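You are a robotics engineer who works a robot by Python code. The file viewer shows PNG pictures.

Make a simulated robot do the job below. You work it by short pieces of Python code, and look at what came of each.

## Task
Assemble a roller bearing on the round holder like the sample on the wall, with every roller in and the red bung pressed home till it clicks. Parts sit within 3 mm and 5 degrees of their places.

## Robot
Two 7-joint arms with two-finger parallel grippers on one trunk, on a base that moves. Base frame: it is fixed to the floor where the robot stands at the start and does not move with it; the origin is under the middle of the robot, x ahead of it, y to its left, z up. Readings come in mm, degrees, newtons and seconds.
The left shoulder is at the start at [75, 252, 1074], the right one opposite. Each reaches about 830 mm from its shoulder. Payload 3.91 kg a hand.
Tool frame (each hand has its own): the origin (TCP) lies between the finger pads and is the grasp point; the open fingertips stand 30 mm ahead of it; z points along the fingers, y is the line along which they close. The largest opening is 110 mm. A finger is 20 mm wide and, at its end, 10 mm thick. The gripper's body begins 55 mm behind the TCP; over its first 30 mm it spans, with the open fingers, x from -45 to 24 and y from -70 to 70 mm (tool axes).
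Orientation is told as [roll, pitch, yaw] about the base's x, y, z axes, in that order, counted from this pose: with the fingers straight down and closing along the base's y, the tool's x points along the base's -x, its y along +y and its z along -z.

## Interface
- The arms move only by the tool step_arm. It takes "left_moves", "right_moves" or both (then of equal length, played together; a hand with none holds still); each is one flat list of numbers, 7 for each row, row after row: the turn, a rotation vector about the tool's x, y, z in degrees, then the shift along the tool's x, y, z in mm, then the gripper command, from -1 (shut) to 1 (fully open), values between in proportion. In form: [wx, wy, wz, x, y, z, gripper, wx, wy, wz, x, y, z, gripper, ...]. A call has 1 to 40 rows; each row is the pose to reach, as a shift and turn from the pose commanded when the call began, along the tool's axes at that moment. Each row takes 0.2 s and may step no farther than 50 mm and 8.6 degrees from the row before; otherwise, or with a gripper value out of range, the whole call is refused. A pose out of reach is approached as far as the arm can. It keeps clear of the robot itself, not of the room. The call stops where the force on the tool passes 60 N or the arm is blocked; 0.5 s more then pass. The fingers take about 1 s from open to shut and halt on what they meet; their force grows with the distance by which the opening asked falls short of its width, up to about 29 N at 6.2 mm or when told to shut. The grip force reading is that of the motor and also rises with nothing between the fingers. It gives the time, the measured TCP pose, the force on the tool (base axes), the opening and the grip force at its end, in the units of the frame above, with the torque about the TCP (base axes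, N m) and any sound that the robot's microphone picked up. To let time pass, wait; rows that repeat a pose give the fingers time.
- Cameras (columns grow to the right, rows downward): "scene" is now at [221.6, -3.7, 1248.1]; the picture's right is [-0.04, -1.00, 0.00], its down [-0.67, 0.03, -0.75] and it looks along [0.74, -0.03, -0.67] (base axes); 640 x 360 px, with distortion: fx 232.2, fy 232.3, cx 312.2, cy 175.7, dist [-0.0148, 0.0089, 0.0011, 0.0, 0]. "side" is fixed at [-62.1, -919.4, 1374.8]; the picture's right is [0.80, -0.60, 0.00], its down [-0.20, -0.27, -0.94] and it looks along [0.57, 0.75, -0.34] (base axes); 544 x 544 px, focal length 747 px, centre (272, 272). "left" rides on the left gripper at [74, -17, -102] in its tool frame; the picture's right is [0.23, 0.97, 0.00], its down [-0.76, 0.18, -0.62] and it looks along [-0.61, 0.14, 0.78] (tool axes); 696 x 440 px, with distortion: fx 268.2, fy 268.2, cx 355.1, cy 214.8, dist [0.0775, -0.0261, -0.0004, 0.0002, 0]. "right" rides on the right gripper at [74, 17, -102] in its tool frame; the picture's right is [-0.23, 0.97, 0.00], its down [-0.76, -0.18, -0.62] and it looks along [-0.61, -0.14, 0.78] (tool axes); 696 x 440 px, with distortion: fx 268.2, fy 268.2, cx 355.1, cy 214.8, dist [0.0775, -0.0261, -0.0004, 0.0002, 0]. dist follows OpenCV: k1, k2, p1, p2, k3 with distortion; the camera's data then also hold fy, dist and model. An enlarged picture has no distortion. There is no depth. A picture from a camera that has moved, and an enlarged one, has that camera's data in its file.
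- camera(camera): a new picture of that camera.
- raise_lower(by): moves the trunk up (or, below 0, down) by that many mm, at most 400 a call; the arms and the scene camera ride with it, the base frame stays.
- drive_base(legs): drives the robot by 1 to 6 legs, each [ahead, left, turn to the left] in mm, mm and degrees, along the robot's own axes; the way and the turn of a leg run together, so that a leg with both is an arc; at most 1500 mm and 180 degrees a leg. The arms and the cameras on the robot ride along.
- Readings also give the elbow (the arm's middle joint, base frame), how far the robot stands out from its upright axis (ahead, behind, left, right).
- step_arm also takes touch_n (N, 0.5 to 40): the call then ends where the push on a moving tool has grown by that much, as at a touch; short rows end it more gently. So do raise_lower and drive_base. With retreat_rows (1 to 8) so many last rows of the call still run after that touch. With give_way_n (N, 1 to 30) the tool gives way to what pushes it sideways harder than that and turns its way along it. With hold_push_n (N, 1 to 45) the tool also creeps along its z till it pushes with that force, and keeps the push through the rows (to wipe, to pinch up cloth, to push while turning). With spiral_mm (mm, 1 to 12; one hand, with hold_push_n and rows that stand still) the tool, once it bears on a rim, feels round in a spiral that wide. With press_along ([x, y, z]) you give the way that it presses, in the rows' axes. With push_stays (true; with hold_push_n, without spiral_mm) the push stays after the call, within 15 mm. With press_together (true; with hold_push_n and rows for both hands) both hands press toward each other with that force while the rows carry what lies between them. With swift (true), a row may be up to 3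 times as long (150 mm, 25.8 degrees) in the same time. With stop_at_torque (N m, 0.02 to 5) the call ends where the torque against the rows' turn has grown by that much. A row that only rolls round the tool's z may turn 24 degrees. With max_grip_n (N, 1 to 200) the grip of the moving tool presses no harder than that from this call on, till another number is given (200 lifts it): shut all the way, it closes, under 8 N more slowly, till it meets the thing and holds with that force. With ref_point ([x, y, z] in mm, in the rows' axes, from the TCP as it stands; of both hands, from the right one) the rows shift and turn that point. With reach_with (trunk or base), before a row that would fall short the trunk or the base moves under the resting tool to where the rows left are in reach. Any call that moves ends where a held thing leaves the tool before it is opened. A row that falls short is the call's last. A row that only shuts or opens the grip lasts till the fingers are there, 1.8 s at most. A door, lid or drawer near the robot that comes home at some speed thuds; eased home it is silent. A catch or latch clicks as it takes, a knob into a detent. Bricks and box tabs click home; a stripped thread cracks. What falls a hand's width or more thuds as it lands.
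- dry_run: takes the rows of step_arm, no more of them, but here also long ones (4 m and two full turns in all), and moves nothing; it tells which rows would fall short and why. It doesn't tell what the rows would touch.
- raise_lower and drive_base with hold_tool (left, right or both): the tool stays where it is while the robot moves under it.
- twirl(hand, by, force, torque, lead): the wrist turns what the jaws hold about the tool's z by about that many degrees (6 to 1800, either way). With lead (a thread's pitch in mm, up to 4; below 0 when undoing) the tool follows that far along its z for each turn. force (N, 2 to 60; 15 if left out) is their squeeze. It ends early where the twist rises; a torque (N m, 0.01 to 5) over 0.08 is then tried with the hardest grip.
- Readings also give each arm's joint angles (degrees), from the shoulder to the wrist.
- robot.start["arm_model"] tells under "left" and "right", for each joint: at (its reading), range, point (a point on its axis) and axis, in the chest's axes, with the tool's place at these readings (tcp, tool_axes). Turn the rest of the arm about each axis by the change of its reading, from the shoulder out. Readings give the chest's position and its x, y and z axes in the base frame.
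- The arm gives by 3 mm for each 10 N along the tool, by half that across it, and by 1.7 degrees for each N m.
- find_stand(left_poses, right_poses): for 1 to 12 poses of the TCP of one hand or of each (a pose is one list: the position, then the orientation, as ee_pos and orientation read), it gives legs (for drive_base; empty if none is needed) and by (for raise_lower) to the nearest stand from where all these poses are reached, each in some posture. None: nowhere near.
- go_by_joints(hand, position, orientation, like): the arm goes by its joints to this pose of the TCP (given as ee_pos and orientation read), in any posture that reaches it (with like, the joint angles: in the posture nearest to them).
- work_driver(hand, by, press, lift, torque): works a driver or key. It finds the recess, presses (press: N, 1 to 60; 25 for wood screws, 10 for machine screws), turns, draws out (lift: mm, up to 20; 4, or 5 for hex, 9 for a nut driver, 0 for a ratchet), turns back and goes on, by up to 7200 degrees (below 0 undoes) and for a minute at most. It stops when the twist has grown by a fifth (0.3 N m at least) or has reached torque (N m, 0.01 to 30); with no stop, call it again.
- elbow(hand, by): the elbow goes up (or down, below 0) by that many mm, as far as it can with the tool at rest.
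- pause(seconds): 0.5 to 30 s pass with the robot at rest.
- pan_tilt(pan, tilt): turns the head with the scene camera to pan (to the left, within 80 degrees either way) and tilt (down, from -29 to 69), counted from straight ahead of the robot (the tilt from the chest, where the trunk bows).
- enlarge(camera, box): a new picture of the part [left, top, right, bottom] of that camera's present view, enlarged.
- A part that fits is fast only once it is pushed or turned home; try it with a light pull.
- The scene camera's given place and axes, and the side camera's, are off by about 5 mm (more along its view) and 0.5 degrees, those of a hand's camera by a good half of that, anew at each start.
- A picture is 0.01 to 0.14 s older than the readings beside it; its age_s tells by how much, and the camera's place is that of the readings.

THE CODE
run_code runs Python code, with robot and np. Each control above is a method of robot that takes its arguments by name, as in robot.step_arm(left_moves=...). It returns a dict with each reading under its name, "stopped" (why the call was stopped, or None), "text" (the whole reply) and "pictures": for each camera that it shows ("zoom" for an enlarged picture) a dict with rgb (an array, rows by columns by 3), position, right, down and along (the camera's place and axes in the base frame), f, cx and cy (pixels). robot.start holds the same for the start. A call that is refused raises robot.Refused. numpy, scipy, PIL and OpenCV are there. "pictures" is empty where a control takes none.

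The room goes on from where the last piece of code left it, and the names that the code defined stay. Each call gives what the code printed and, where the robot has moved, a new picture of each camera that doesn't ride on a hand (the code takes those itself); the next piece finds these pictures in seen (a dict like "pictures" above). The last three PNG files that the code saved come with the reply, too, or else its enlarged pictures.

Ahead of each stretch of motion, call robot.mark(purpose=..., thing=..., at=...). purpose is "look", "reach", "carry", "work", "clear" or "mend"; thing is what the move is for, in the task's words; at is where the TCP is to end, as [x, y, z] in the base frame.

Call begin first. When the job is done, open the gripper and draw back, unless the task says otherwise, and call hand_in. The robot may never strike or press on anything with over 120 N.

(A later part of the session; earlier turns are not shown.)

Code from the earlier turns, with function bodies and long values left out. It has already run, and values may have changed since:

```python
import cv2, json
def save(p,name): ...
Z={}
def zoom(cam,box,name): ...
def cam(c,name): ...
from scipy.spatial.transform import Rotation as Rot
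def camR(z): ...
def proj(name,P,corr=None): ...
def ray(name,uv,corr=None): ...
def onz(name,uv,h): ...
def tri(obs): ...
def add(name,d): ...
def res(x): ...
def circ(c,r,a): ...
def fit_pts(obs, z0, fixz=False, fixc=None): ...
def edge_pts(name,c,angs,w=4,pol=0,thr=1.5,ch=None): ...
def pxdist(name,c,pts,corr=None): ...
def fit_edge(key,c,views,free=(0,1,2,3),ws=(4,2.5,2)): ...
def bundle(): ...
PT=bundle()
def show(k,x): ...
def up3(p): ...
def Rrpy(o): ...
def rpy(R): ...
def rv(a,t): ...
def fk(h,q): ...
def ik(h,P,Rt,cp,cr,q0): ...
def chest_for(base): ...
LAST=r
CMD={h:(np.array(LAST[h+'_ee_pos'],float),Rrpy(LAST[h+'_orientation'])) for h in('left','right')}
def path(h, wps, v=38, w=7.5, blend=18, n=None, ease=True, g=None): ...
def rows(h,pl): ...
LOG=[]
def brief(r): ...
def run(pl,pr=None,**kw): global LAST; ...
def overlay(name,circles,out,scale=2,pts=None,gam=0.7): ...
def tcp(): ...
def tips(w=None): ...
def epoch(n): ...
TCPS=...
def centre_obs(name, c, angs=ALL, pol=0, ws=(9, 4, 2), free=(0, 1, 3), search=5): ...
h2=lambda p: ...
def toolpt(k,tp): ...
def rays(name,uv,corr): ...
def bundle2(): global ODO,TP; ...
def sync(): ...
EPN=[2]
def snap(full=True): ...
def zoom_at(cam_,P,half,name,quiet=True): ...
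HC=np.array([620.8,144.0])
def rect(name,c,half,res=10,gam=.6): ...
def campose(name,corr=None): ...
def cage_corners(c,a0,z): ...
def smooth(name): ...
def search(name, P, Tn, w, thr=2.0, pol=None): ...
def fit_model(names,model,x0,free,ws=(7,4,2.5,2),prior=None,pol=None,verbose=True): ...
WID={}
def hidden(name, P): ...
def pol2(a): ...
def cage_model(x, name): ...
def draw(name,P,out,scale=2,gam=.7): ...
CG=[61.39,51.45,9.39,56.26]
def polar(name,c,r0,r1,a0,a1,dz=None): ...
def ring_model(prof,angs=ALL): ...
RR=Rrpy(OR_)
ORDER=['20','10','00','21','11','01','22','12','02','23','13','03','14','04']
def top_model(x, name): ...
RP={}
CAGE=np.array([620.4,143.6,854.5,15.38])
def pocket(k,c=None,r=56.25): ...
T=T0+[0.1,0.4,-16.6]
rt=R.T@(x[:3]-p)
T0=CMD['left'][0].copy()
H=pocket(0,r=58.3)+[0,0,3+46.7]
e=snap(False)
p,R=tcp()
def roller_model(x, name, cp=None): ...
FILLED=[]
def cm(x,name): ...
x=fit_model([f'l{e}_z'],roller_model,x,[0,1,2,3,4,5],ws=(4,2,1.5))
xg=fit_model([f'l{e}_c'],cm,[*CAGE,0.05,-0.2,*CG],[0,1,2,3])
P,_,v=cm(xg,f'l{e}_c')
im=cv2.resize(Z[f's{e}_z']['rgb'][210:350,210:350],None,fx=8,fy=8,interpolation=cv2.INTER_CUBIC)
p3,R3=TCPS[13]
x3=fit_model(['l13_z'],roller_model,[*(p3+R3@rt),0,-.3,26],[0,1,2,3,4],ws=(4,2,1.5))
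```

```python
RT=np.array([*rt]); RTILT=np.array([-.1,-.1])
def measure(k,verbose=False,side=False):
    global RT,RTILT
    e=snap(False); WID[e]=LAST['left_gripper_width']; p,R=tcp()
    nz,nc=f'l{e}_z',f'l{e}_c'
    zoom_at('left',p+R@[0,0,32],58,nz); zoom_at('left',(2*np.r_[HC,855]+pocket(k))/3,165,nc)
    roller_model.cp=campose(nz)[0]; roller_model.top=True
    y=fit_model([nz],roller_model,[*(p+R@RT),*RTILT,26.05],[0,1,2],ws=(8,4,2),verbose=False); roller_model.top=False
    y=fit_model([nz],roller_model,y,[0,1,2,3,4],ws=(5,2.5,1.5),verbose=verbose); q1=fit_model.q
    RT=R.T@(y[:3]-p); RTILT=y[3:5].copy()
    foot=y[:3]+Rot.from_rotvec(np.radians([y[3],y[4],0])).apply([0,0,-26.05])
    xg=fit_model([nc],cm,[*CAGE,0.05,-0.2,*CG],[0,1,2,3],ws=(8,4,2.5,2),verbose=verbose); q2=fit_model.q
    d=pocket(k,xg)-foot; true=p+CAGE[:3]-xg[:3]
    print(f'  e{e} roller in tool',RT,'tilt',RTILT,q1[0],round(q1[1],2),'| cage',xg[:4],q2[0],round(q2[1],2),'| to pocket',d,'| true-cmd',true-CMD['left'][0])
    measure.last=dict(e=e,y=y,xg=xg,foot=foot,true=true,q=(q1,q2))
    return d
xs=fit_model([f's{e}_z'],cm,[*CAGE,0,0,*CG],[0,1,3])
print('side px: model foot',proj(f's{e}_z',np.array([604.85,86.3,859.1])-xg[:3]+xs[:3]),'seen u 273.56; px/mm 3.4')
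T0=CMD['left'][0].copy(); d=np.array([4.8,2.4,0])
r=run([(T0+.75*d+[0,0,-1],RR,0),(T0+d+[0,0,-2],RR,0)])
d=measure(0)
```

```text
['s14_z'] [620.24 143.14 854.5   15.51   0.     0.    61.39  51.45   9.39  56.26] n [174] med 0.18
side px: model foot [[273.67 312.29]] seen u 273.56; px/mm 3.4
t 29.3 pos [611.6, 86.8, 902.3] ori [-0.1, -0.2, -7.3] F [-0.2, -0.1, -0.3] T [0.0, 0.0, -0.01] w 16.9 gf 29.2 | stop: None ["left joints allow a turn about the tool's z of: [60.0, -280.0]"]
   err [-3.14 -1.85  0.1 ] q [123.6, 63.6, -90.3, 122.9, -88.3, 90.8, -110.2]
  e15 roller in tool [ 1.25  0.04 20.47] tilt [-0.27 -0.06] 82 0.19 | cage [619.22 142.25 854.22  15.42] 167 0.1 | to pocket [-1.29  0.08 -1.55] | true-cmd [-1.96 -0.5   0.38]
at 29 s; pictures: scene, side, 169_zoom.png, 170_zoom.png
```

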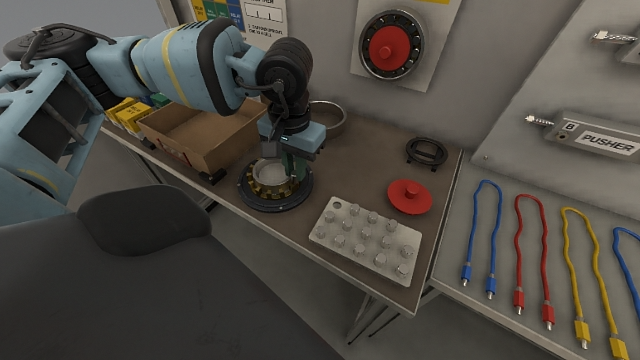

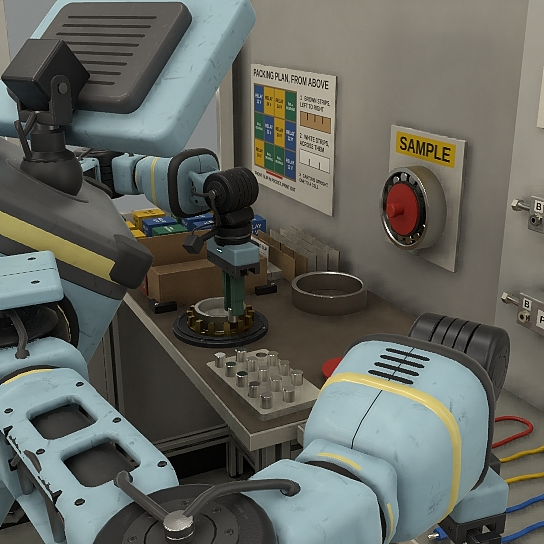

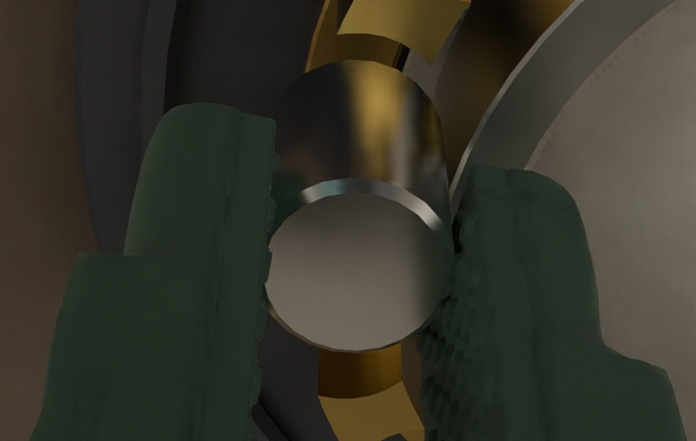

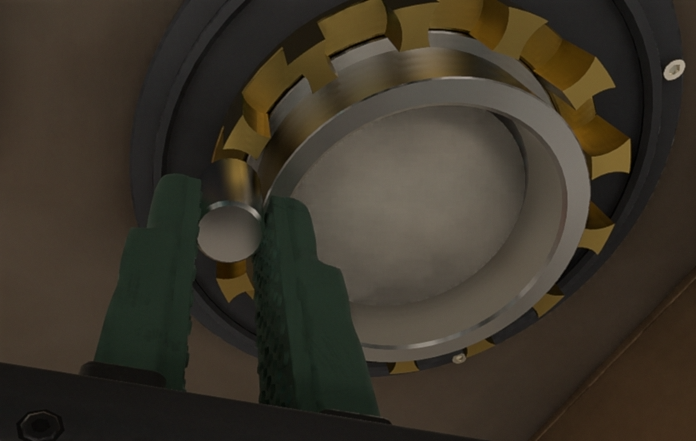

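```python
d=measure(0)
print(Z['l14_z']['age_s'],Z['l15_z']['age_s'],Z['l15_c']['position'],Z['l16_c']['position'])
for tgt,r in LOG[-7:]:
    print('cmd',tgt[0],r['left_orientation'],r['left_joint angles'],r['chest position'],r['chest axes'][0])
```

```text
e16 roller in tool [ 1.25  0.03 20.47] tilt [-0.27 -0.06] 82 0.2 | cage [619.22 142.25 854.22  15.42] 168 0.11 | to pocket [-1.29  0.08 -1.56] | true-cmd [-1.96 -0.5   0.38]
0.029 0.049 [ 535.9   79.3 1004.1] [ 535.9   79.3 1004.1]
cmd [654.78 137.03 878.7 ] [-0.2, -0.2, -10.3] [123.5, 68.6, -93.8, 115.4, -90.2, 87.7, -126.0] [167.5, -71.3, 1086.9] [0.8136, -0.2586, -0.5208]
cmd [654.11 137.69 865.7 ] [-0.3, -0.1, -10.3] [122.1, 68.7, -94.2, 115.6, -91.2, 86.5, -125.8] [167.4, -71.3, 1086.9] [0.8136, -0.2586, -0.5207]
cmd [654.71 137.99 868.3 ] [-0.3, -0.1, -10.4] [122.1, 68.7, -94.1, 115.4, -91.2, 86.5, -126.0] [167.3, -71.3, 1087.0] [0.8137, -0.2586, -0.5206]
cmd [600.76 -10.3  886.5 ] [0.0, -0.4, -7.7] [122.7, 46.3, -92.0, 118.3, -89.9, 88.6, -98.1] [168.0, -72.2, 1088.1] [0.8148, -0.2589, -0.5187]
cmd [600.86  -9.9  869.9 ] [-0.1, -0.3, -7.3] [120.9, 46.5, -92.8, 118.1, -91.9, 87.3, -97.9] [168.0, -72.3, 1088.1] [0.8148, -0.259, -0.5187]
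cmd [609.94  86.25 904.2 ] [0.0, -0.3, -7.3] [123.9, 63.5, -90.3, 124.1, -88.0, 91.0, -109.0] [167.9, -72.3, 1088.6] [0.8151, -0.259, -0.5183]
cmd [614.74  88.65 902.2 ] [-0.1, -0.2, -7.3] [123.6, 63.6, -90.3, 122.9, -88.3, 90.8, -110.2] [167.9, -72.2, 1088.6] [0.815, -0.259, -0.5183]
at 29 s; pictures: 173_zoom.png, 174_zoom.png
```

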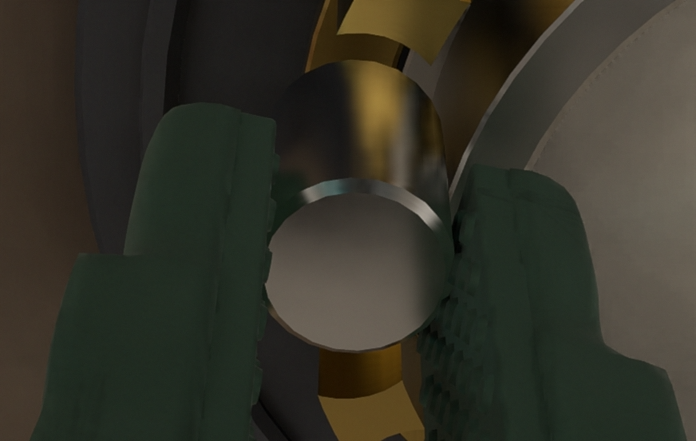

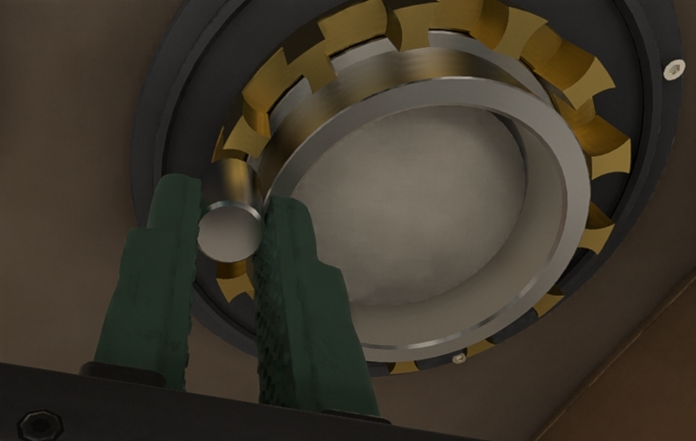

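```python
T0=CMD['left'][0].copy(); dd=np.array([-0.8,0.05,0]); dz=(863.5+1.3+30)-measure.last['true'][2]; print(dz)
r=run([(T0+dd+[0,0,-1],RR,0),(T0+dd+[0,0,-4],RR,0),(T0+dd+[0,0,dz],RR,0)],touch_n=3)
d=measure(0)
e=measure.last['e']; zoom_at('side',pocket(0),45,f's{e}_z'); overlay(f's{e}_z',[],'a.png')
```

```text
-7.780714230801095
t 30.3 pos [610.6, 89.5, 893.4] ori [-0.1, -0.2, -7.3] F [-0.3, -0.2, -0.2] T [-0.01, 0.03, 0.01] w 16.9 gf 28.5 | stop: None ["left joints allow a turn about the tool's z of: [60.0, -280.0]"]
   err [-3.34  0.8  -1.02] q [122.7, 63.7, -90.7, 123.1, -89.4, 90.0, -110.2]
  e17 roller in tool [ 1.3  -0.09 20.53] tilt [-0.31 -0.04] 64 0.16 | cage [618.75 144.29 853.49  15.6 ] 154 0.12 | to pocket [-0.51 -0.47  6.67] | true-cmd [-1.7   0.11 -0.01]
at 30 s; pictures: scene, side, a.png
```

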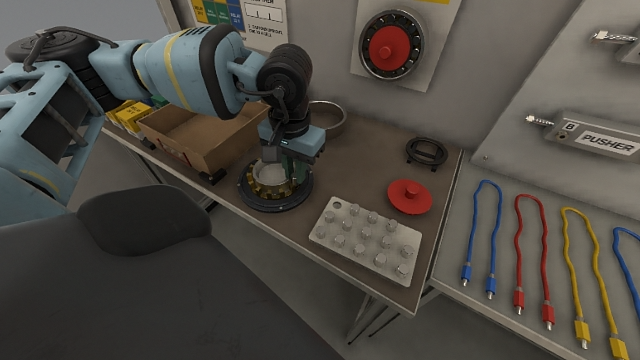

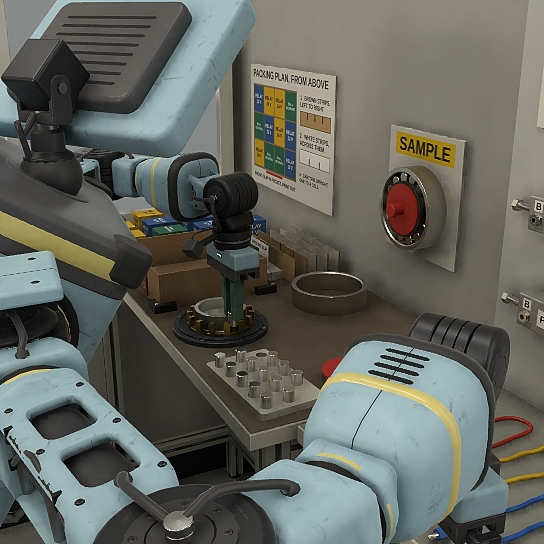

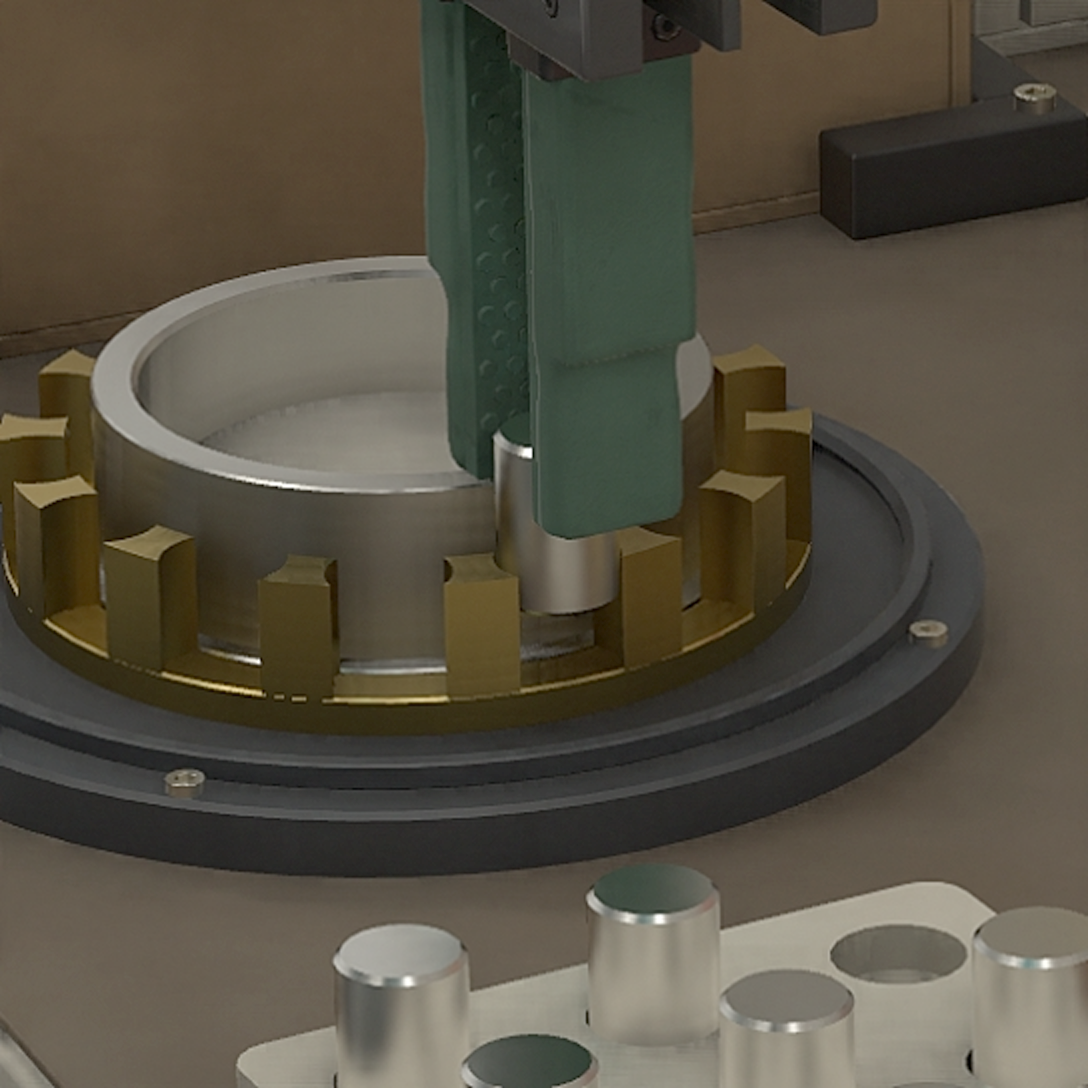

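```python
BT=np.array([0.7,-0.45,0.3]); BH=np.array([-2.6,-0.4,0.4])
def brief(r):
    t=[l for l in r['text'].split('\n') if not l.startswith(('right','chest','head','trunk','stands','robot x','left','time_s','stopped'))]
    print('t',r['time_s'],'pos',r['left_ee_pos'],'ori',r['left_orientation'],'F',r['left_wrist_force'],'T',r['left_ft_torque'],'w',r['left_gripper_width'],'gf',r['left_finger_force'],'| stop:',r['stopped'],t)
def release():
    T0=CMD['left'][0].copy(); robot.mark(purpose='clear',thing='roller',at=list(T0)); return run([(T0,RR,28)])
def fetch(k):
    global RT,RTILT
    T0=CMD['left'][0].copy(); T=np.r_[PT[ORDER[k]][:2],849.45+21.8]-BT
    robot.mark(purpose='reach',thing='roller',at=list(T))
    u=T[:2]-T0[:2]; u/=np.linalg.norm(u)
    pl=path('left',[(np.r_[T0[:2]+2*u,908],RR),(np.r_[(T0[:2]+T[:2])/2,915],RR),(np.r_[T[:2],897],RR),(T,RR)],v=28,blend=12)
    pl=pl[:-1]+([(T+[0,0,4],RR,28)] if pl[-2][0][2]-T[2]>8 else [])+[pl[-1],(T,RR,0)]
    r=run(pl)
    e=snap(False); WID[e]=LAST['left_gripper_width']; p,R=tcp(); n=f'l{e}_z'
    zoom_at('left',p+R@[0,0,32],58,n); roller_model.cp=campose(n)[0]; roller_model.top=True
    import io,contextlib
    with contextlib.redirect_stdout(io.StringIO()): c=centre_obs(n,np.r_[p+R@[0,0,21.8],8.08],search=3,ws=(9,6,3))
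    y=fit_model([n],roller_model,[*c[:3],-.1,-.1,26.05],[0,1,2],ws=(8,5,3,2),verbose=False); RT=R.T@(y[:3]-p); RTILT=np.array([-.1,-.1])
    print('  gripped',RT,fit_model.q)
    assert 16<LAST['left_gripper_width']<18.5 and not r['stopped'] and abs(RT[0])<4 and 18<RT[2]<24.5
def carry(k):
    T0=CMD['left'][0].copy(); off=RR@(RT+[0,0,26.05])
    H=pocket(k,r=57.2)+[0,0,2.8]-off-BH; H2=pocket(k,r=59.5)+[0,0,20]-off-BH
    robot.mark(purpose='carry',thing='roller',at=list(pocket(k)+[0,0,40]))
    pl=path('left',[(T0+[0,0,36],RR),(np.r_[(T0[:2]+H[:2])/2,930],RR),(H2+[0,0,3],RR),(H,RR)],v=27,blend=12)
    pl=pl[:-1]+[(H+.2*(H2-H),RR,0),pl[-1]]
    r=run(pl); assert not r['stopped']
    return measure(k)
def look(tag=''):
    e=EPN[0]; zoom_at('scene',np.r_[HC,850],53,f'c{e}_h'); zoom_at('side',np.r_[HC,850],45,f's{e}_h')
    a=Z[f'c{e}_h']['rgb']; b=Z[f's{e}_h']['rgb'][93:451]; im=np.hstack([a,b]); save((255*(im/255.)**.7).astype(np.uint8),f'look{tag}.png')
release(); FILLED.append(0); e=snap(False); look('1')
fetch(1); look('2')
```

```text
t 30.9 pos [610.6, 89.6, 893.5] ori [-0.1, -0.3, -7.3] F [-0.6, -0.1, 0.2] T [0.0, 0.0, 0.02] w 27.8 gf 0.1 | stop: None []
   err [-3.34  0.9  -0.92] q [122.6, 63.7, -90.7, 123.1, -89.4, 90.0, -110.2]
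t 33.3 pos [561.6, -4.1, 870.6] ori [-0.1, -0.2, -7.3] F [0.6, -0.3, 0.1] T [0.0, 0.02, -0.01] w 16.6 gf 28.9 | stop: None []
   err [-0.52  0.86 -0.35] q [122.2, 47.8, -94.0, 126.2, -91.8, 86.9, -91.1]
  gripped [-0.62  0.3  20.49] (55, 0.18414533922767976)
at 33 s; pictures: scene, side, look1.png, look2.png
```

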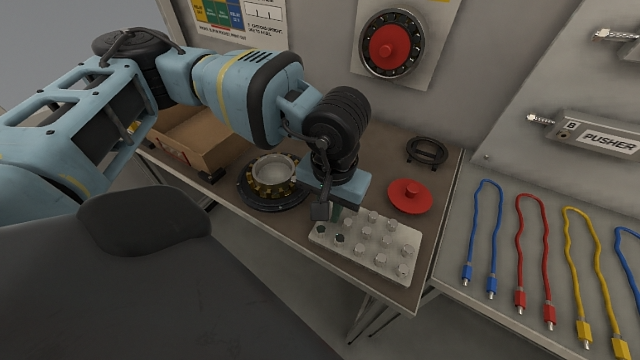

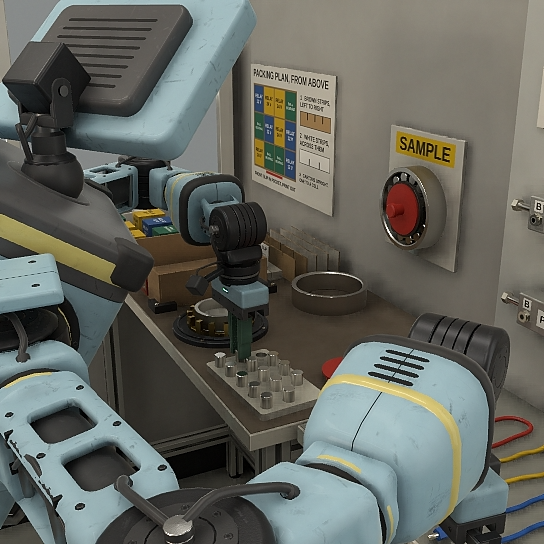

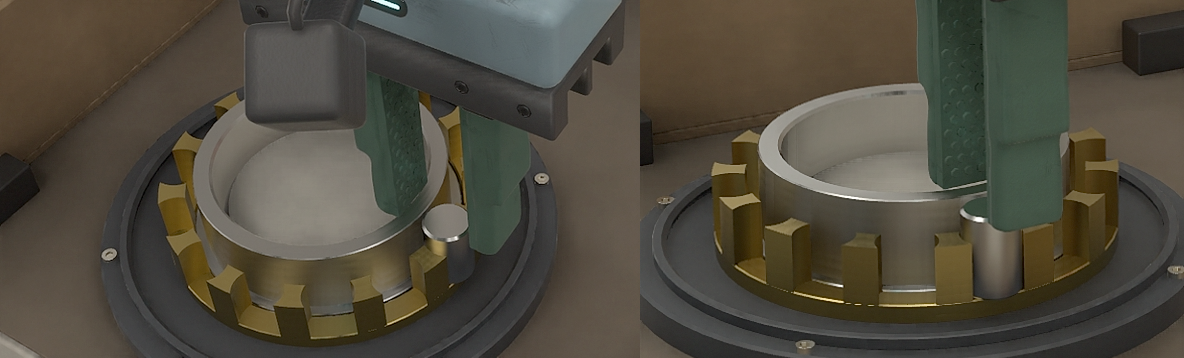

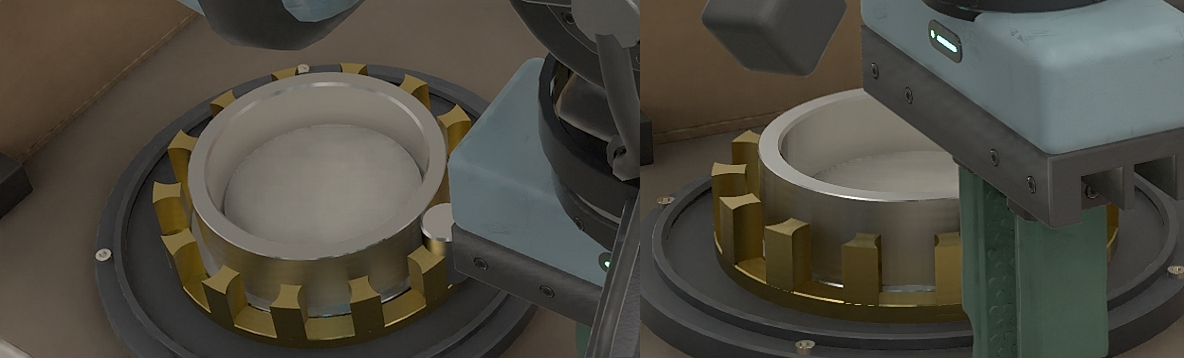

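```python
CAGE[3]=15.55
d=carry(1)
def dbg():
    m=measure.last; e=m['e']; P,_,v=cm(m['xg'],f'l{e}_c'); a=draw(f'l{e}_c',P[v],None,1); P,_,v=roller_model(m['y'],f'l{e}_z'); b=draw(f'l{e}_z',P[v],None,1); save(np.hstack([a,b]),'dbg.png')
dbg()
```

```text
t 35.4 pos [634.9, 89.5, 903.4] ori [0.0, -0.2, -7.3] F [-0.2, -1.6, -0.2] T [0.0, -0.04, 0.03] w 16.6 gf 29.0 | stop: None []
   err [-2.78  0.82 -0.04] q [124.4, 62.3, -90.6, 118.0, -88.0, 91.1, -113.8]
  e20 roller in tool [-0.63 -0.07 20.32] tilt [-0.51 -0.06] 75 0.17 | cage [619.48 143.78 854.35  15.61] 114 0.14 | to pocket [-0.99  0.49 -2.68] | true-cmd [-1.86  0.64  0.11]
at 35 s; pictures: scene, side, dbg.png
```

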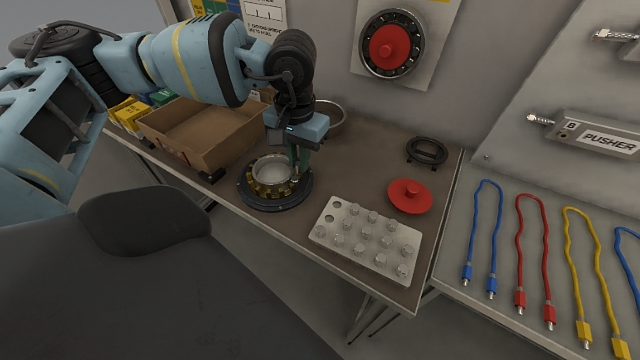

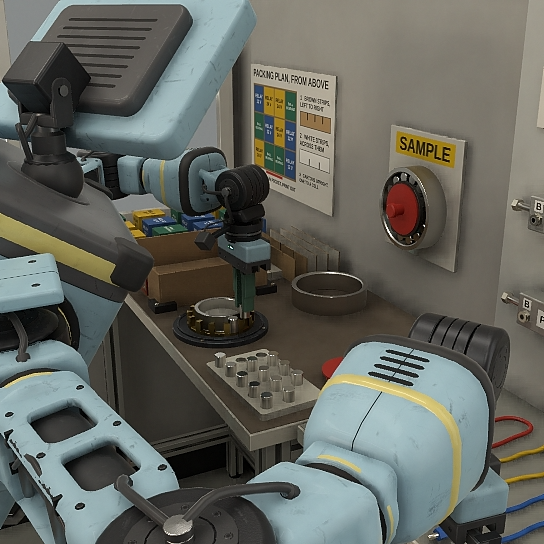

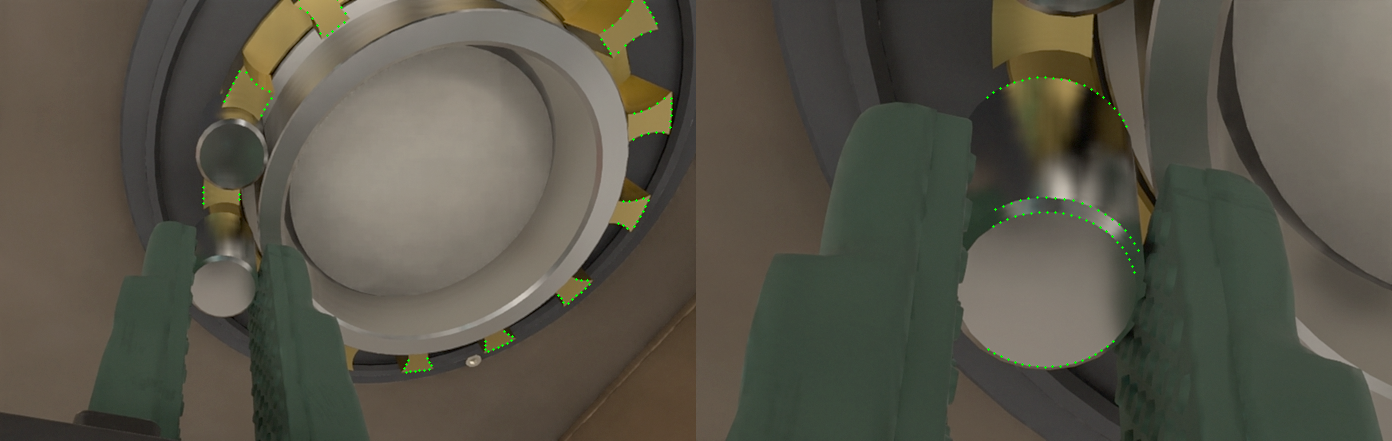

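```python
HIST=[]
def insert(k,d,gain=.85):
    m=measure.last; T0=CMD['left'][0].copy(); dd=np.r_[gain*d[:2],0]; dz=(863.5+1.3+30)-m['true'][2]; h=-d[2]
    r=run([(T0+dd+[0,0,-max(h-1.3,.3)],RR,0),(T0+dd+[0,0,-h-2.2],RR,0),(T0+dd+[0,0,dz],RR,0)],touch_n=3)
    if r['stopped']: CMD['left']=(np.r_[(T0+dd)[:2],r['left_ee_pos'][2]],RR)
    d2=measure(k); mv=measure.last['true']-m['true']; HIST.append((k,dd,mv)); print('  asked',dd[:2],'moved',mv[:2],'depth',round(d2[2],1))
    if r['stopped']: CMD['left'][0][2]=T0[2]+mv[2]
    return d2
d2=insert(1,d)
```

```text
t 36.3 pos [634.5, 88.4, 895.5] ori [0.1, -0.1, -7.2] F [-0.9, 1.1, 0.2] T [0.0, 0.05, 0.01] w 16.6 gf 29.1 | stop: None []
   err [-2.34 -0.69  0.81] q [123.5, 62.1, -91.0, 118.0, -88.8, 90.3, -113.7]
  e21 roller in tool [-0.48 -0.35 20.37] tilt [-0.64  0.05] 66 0.22 | cage [619.23 143.38 853.94  15.74] 100 0.12 | to pocket [-0.46  1.5   4.86] | true-cmd [-1.17 -0.47  1.37]
  asked [-0.84  0.42] moved [-0.16 -0.7 ] depth 4.9
at 36 s; pictures: scene, side, 202_zoom.png, 203_zoom.png
```

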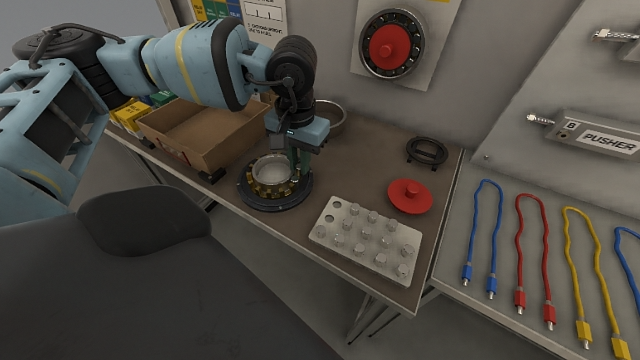

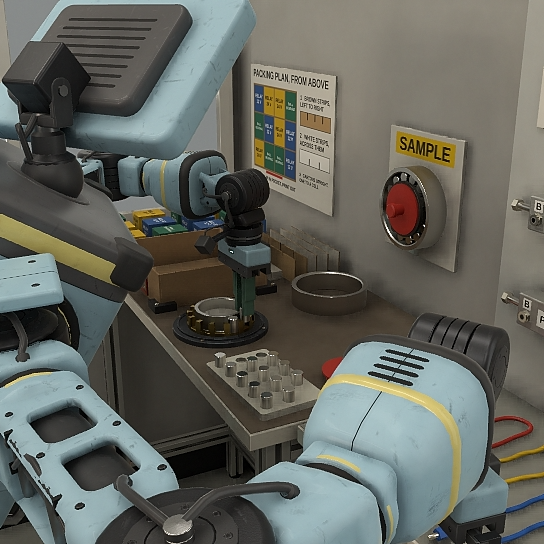

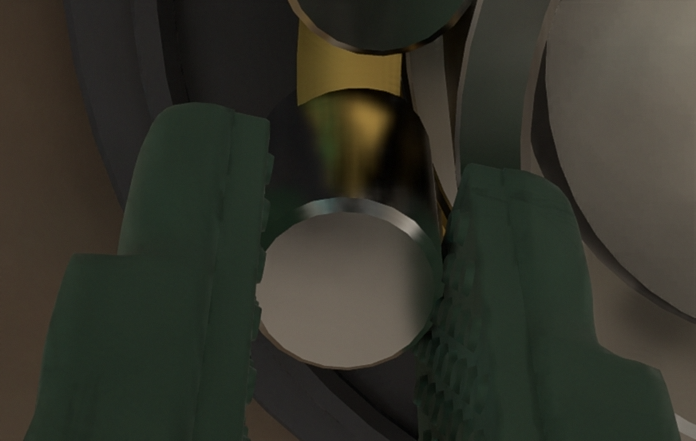

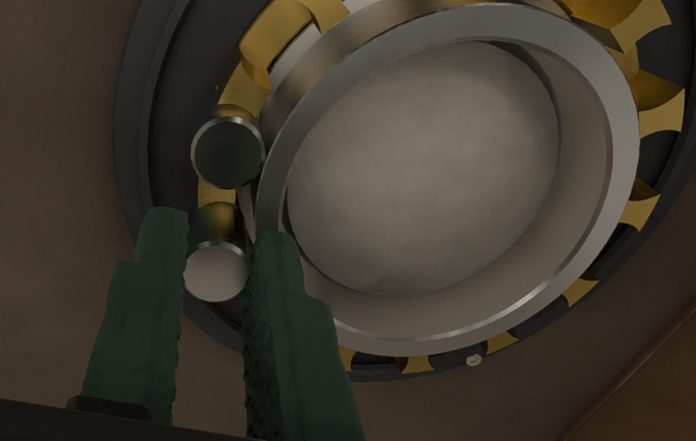

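```python
m=measure.last; e=m['e']; zoom_at('side',pocket(1),45,f's{e}_z'); zoom_at('scene',pocket(1),53,f'c{e}_z')
xs=fit_model([f's{e}_z'],cm,[*CAGE,0,0,*CG],[0,1,3]); xs2=fit_model([f'c{e}_z'],cm,[*CAGE,0,0,*CG],[0,1,3])
overlay(f's{e}_z',[],'a.png'); overlay(f'c{e}_z',[],'b.png')
for n in('l20_c','l21_c'):
    x=fit_model([n],cm,m['xg'],[0,1,2,3,4,5]); xi=fit_model([n],ring_model([(41.1,0),(46.2,0)]),[*x[:2],x[2]+9],[0,1,2],ws=(3,2,1.5)); print(xi-x[:3])
    c=centre_obs(n,np.r_[pocket(0,x)+[0,0,8],8.08],search=1.5); print(c[:2]-pocket(0,x)[:2])
a=cv2.resize(Z['l20_z']['rgb'],None,fx=1,fy=1); b=Z['l21_z']['rgb']; save((255*(np.hstack([a,b])/255.)**.5).astype(np.uint8),'c.png')
```

```text
['s21_z'] [620.5  143.11 854.5   15.78   0.     0.    61.39  51.45   9.39  56.26] n [45] med 0.1
['c21_z'] [620.54 143.47 854.5   15.61   0.     0.    61.39  51.45   9.39  56.26] n [137] med 0.08
['l20_c'] [619.48 143.78 854.34  15.61   0.06  -0.25  61.39  51.45   9.39  56.26] n [114] med 0.12
['l20_c'] [619.08 143.04 864.49] n [137] med 0.53
[-0.4  -0.74 10.15]
l20_c [610.2   88.96 862.34   8.26] n [101] med 0.34
[0.59 0.55]
['l21_c'] [619.23 143.37 853.98  15.74   0.01  -0.2   61.39  51.45   9.39  56.26] n [100] med 0.11
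['l21_c'] [619.08 143.42 863.02] n [143] med 0.47
[-0.14  0.05  9.04]
l21_c [609.97  88.56 861.98   8.22] n [103] med 0.46
[0.49 0.59]
at 36 s; pictures: a.png, b.png, c.png
```

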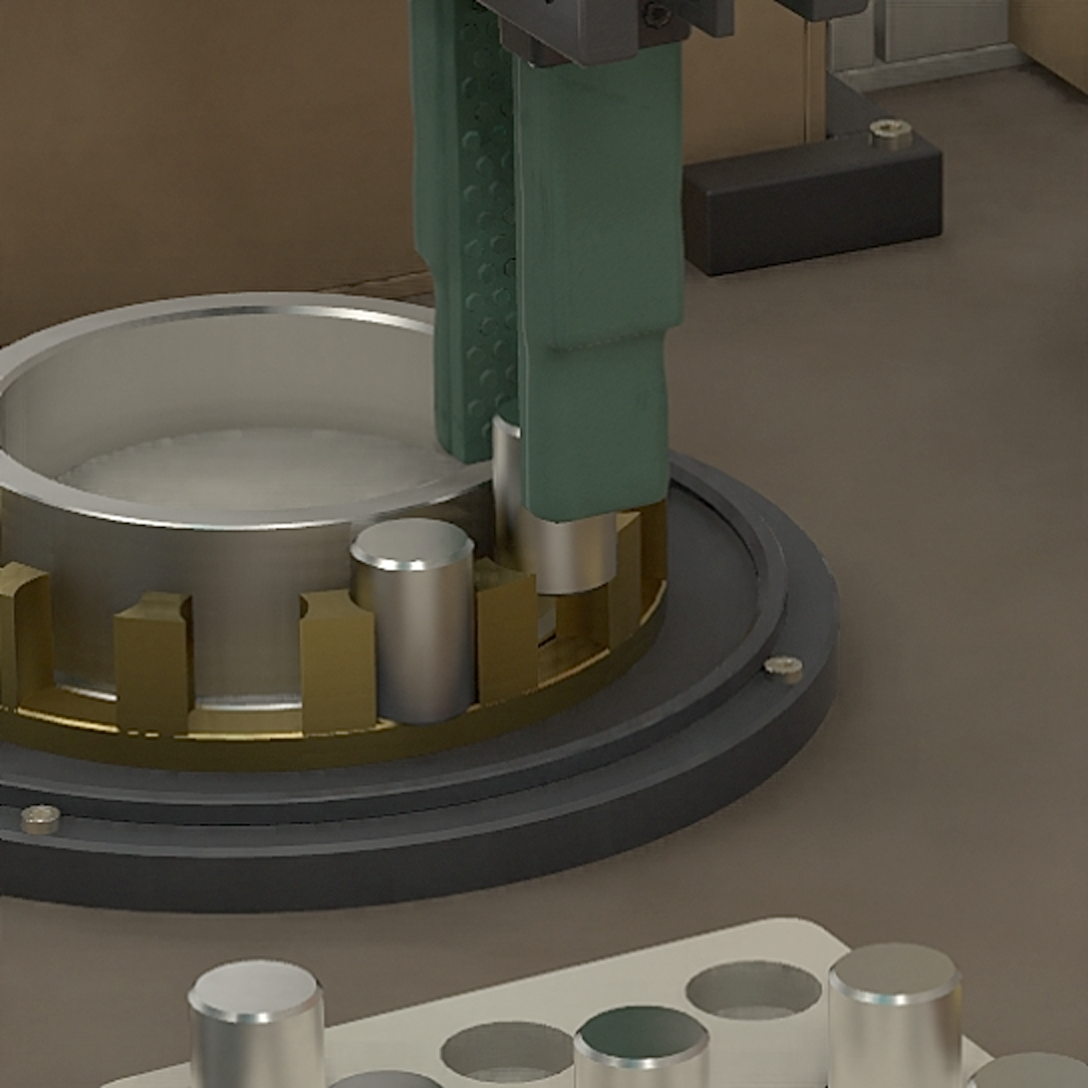

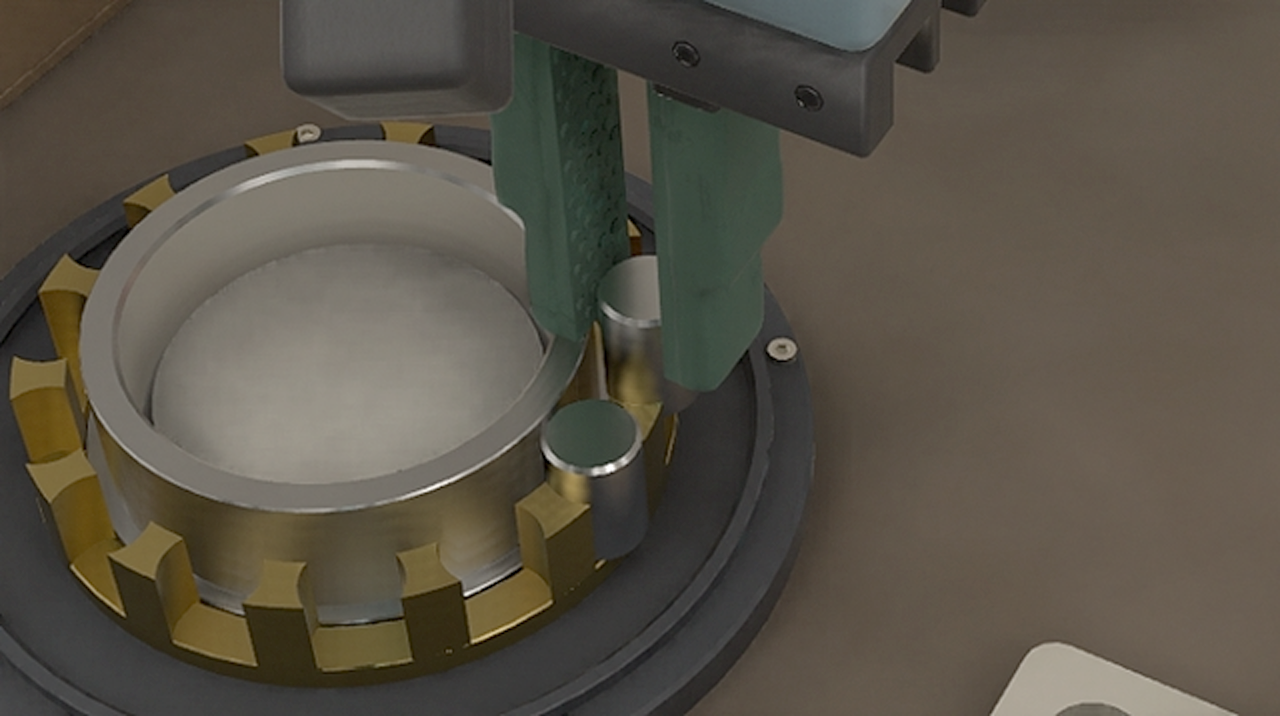

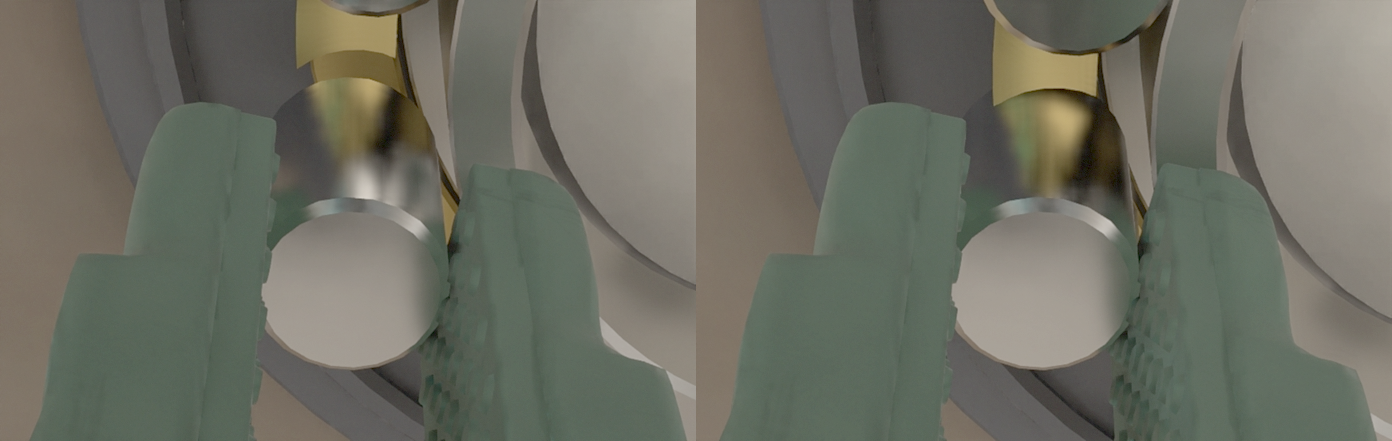

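```python
import io,contextlib
def seated(ks,verbose=True):
    e=snap(False); WID[e]=LAST['left_gripper_width']; nc=f'l{e}_c'
    zoom_at('left',(2*np.r_[HC,855]+pocket(ks[0]))/3,165,nc)
    xg=fit_model([nc],cm,[*CAGE,0.05,-0.2,*CG],[0,1,2,3],ws=(8,4,2.5,2),verbose=False); out=[]
    for k in ks:
        n=f'l{e}_r{k}'; zoom_at('left',pocket(k,xg)+[0,0,8],58,n); roller_model.cp=campose(n)[0]; roller_model.top=True
        best=None
        for dx in(-1,0,1):
            for dy in(-1,0,1):
                y=fit_model([n],roller_model,[*(pocket(k,xg)+[dx,dy,8]),0.05,-.2,26.05],[0,1,2],ws=(9,5,2.5,1.5),verbose=False); sc=fit_model.q[0]/(.3+fit_model.q[1])
                if best is None or sc>best[0]: best=(sc,y,fit_model.q)
        y=best[1]; d=y[:3]-pocket(k,xg); u=(pocket(k,xg)-xg[:3])/56.25
        print(f'  roller {k}: radial {d@u:+.2f} tang {np.cross(u,d)[2]:+.2f} top over posts {d[2]:.1f}',best[2],'cage angle',xg[3].round(2)); out.append((d@u,d[2]))
    CAGE[3]=.5*CAGE[3]+.5*xg[3]
    return out
def release(k,d2):
    T0=CMD['left'][0].copy(); u=(pocket(k)-CAGE[:3])/56.25; rad=-(d2[:2]@u[:2]); pl=[]
    if rad>.5:
        T0=T0-rad*u; pl=[(T0,RR,0)]
    robot.mark(purpose='clear',thing='roller',at=list(T0)); r=run(pl+[(T0,RR,28)]); FILLED.append(k); print('  was out by',round(rad,2))
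    return seated([k]+([k-1] if k else []))
release(1,d2); look()
```

```text
t 37.0 pos [634.6, 89.2, 894.9] ori [0.0, -0.2, -7.2] F [-0.1, 0.7, 0.0] T [0.03, -0.02, 0.0] w 27.7 gf 0.0 | stop: None []
   err [-1.82 -1.4   0.21] q [123.5, 62.4, -90.9, 118.2, -88.9, 90.3, -113.8]
  was out by 1.57
  roller 1: radial -0.85 tang -0.11 top over posts 8.1 (101, 0.14890888953265807) cage angle 15.82
  roller 0: radial -0.62 tang +0.21 top over posts 7.7 (99, 0.2373579747255701) cage angle 15.82
at 37 s; pictures: scene, side, look.png
```

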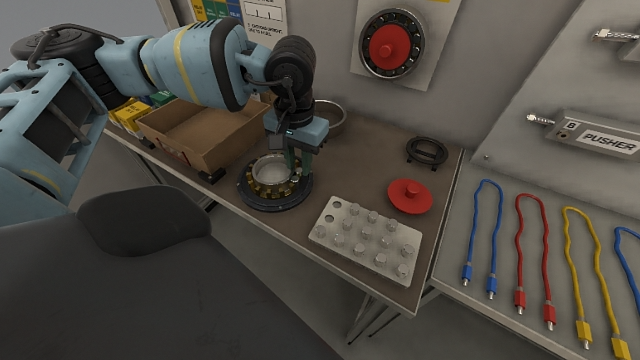

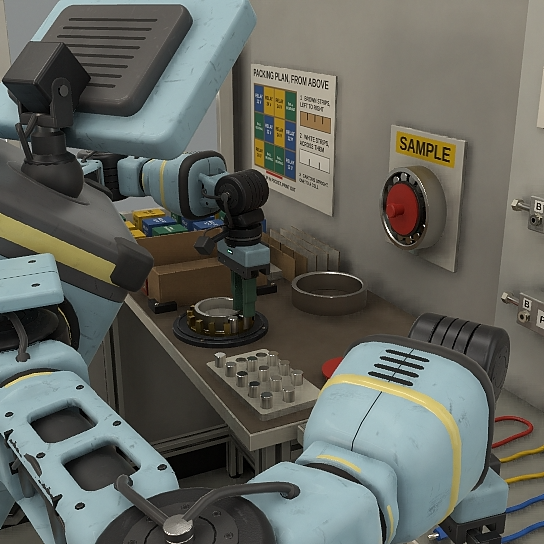

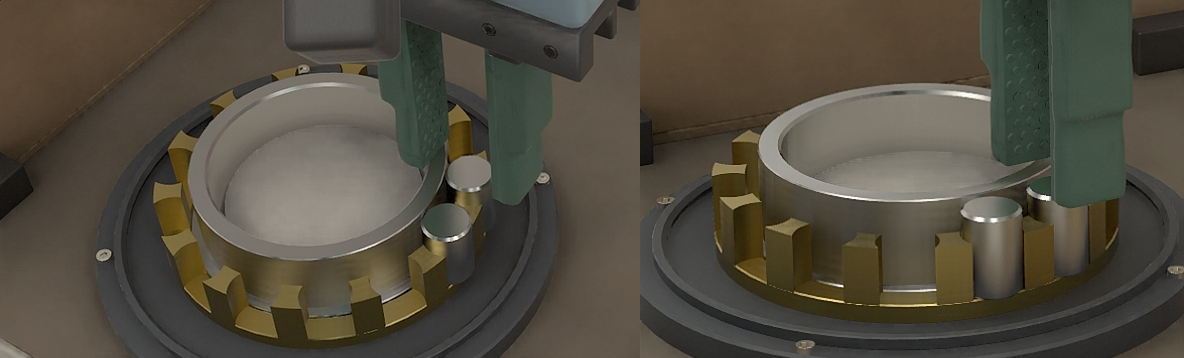

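```python
BT=np.array([0.0,-0.45,-0.4]); BH=np.array([-1.9,0.0,0.4])
def cycle(k):
    fetch(k); d=carry(k); (q1,q2)=measure.last['q']
    assert q1[0]>50 and q1[1]<.4 and q2[0]>40 and q2[1]<.3 and np.linalg.norm(d[:2])<3.5 and -6<d[2]<-.3, 'check hover'
    d2=insert(k,d,1.0); assert d2[2]>3.5,'not in'
    s=release(k,d2); assert 6.5<s[0][1]<9.5,'not seated'
try: cycle(2)
finally: dbg(); look()
```

```text
t 39.6 pos [523.4, -0.2, 869.8] ori [0.1, -0.1, -7.2] F [0.7, -0.1, -0.1] T [0.04, 0.02, 0.05] w 16.7 gf 29.6 | stop: None []
   err [-1.87  0.21 -1.85] q [122.4, 48.0, -94.2, 133.3, -92.1, 87.0, -84.3]
  gripped [-0.15 -0.05 20.32] (59, 0.1580470818825157)
t 42.1 pos [658.8, 102.4, 901.4] ori [0.1, -0.1, -7.2] F [-0.8, 0.2, -0.8] T [-0.01, 0.02, 0.02] w 16.7 gf 28.5 | stop: None []
   err [-1.19  1.64 -1.87] q [122.6, 62.6, -89.6, 113.2, -88.9, 91.2, -118.9]
  e24 roller in tool [-0.09 -0.21 20.52] tilt [-0.23 -0.14] 77 0.19 | cage [620.3  143.34 853.54  15.75] 95 0.12 | to pocket [-1.42 -0.91 -1.29] | true-cmd [-1.09  1.9  -0.91]
t 43.0 pos [657.1, 100.3, 895.7] ori [0.2, -0.2, -7.2] F [0.1, -0.6, -0.3] T [0.05, -0.03, -0.01] w 16.7 gf 29.2 | stop: None []
   err [-1.47  0.45 -0.01] q [121.9, 62.5, -89.8, 113.6, -89.5, 90.7, -118.4]
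  e25 roller in tool [ 0.16  0.03 20.59] tilt [-0.14 -0.18] 64 0.18 | cage [619.9  142.71 853.68  15.72] 79 0.17 | to pocket [0.02 0.19 4.62] | true-cmd [-0.97  1.34  0.81]
  asked [-1.42 -0.91] moved [-1.3  -1.47] depth 4.6
t 43.6 pos [657.0, 100.1, 895.7] ori [0.1, -0.2, -7.7] F [-0.2, 0.4, -0.1] T [-0.01, -0.02, 0.02] w 27.7 gf 0.0 | stop: None []
   err [-1.57  0.25 -0.01] q [121.9, 62.5, -89.8, 113.6, -89.6, 90.6, -119.0]
  was out by 0.13
  roller 2: radial +0.10 tang -0.14 top over posts 8.1 (99, 0.14501731919400956) cage angle 15.71
  roller 1: radial -0.79 tang +0.14 top over posts 7.6 (98, 0.18059000696055294) cage angle 15.71
at 44 s; pictures: scene, side, dbg.png, look.png
```

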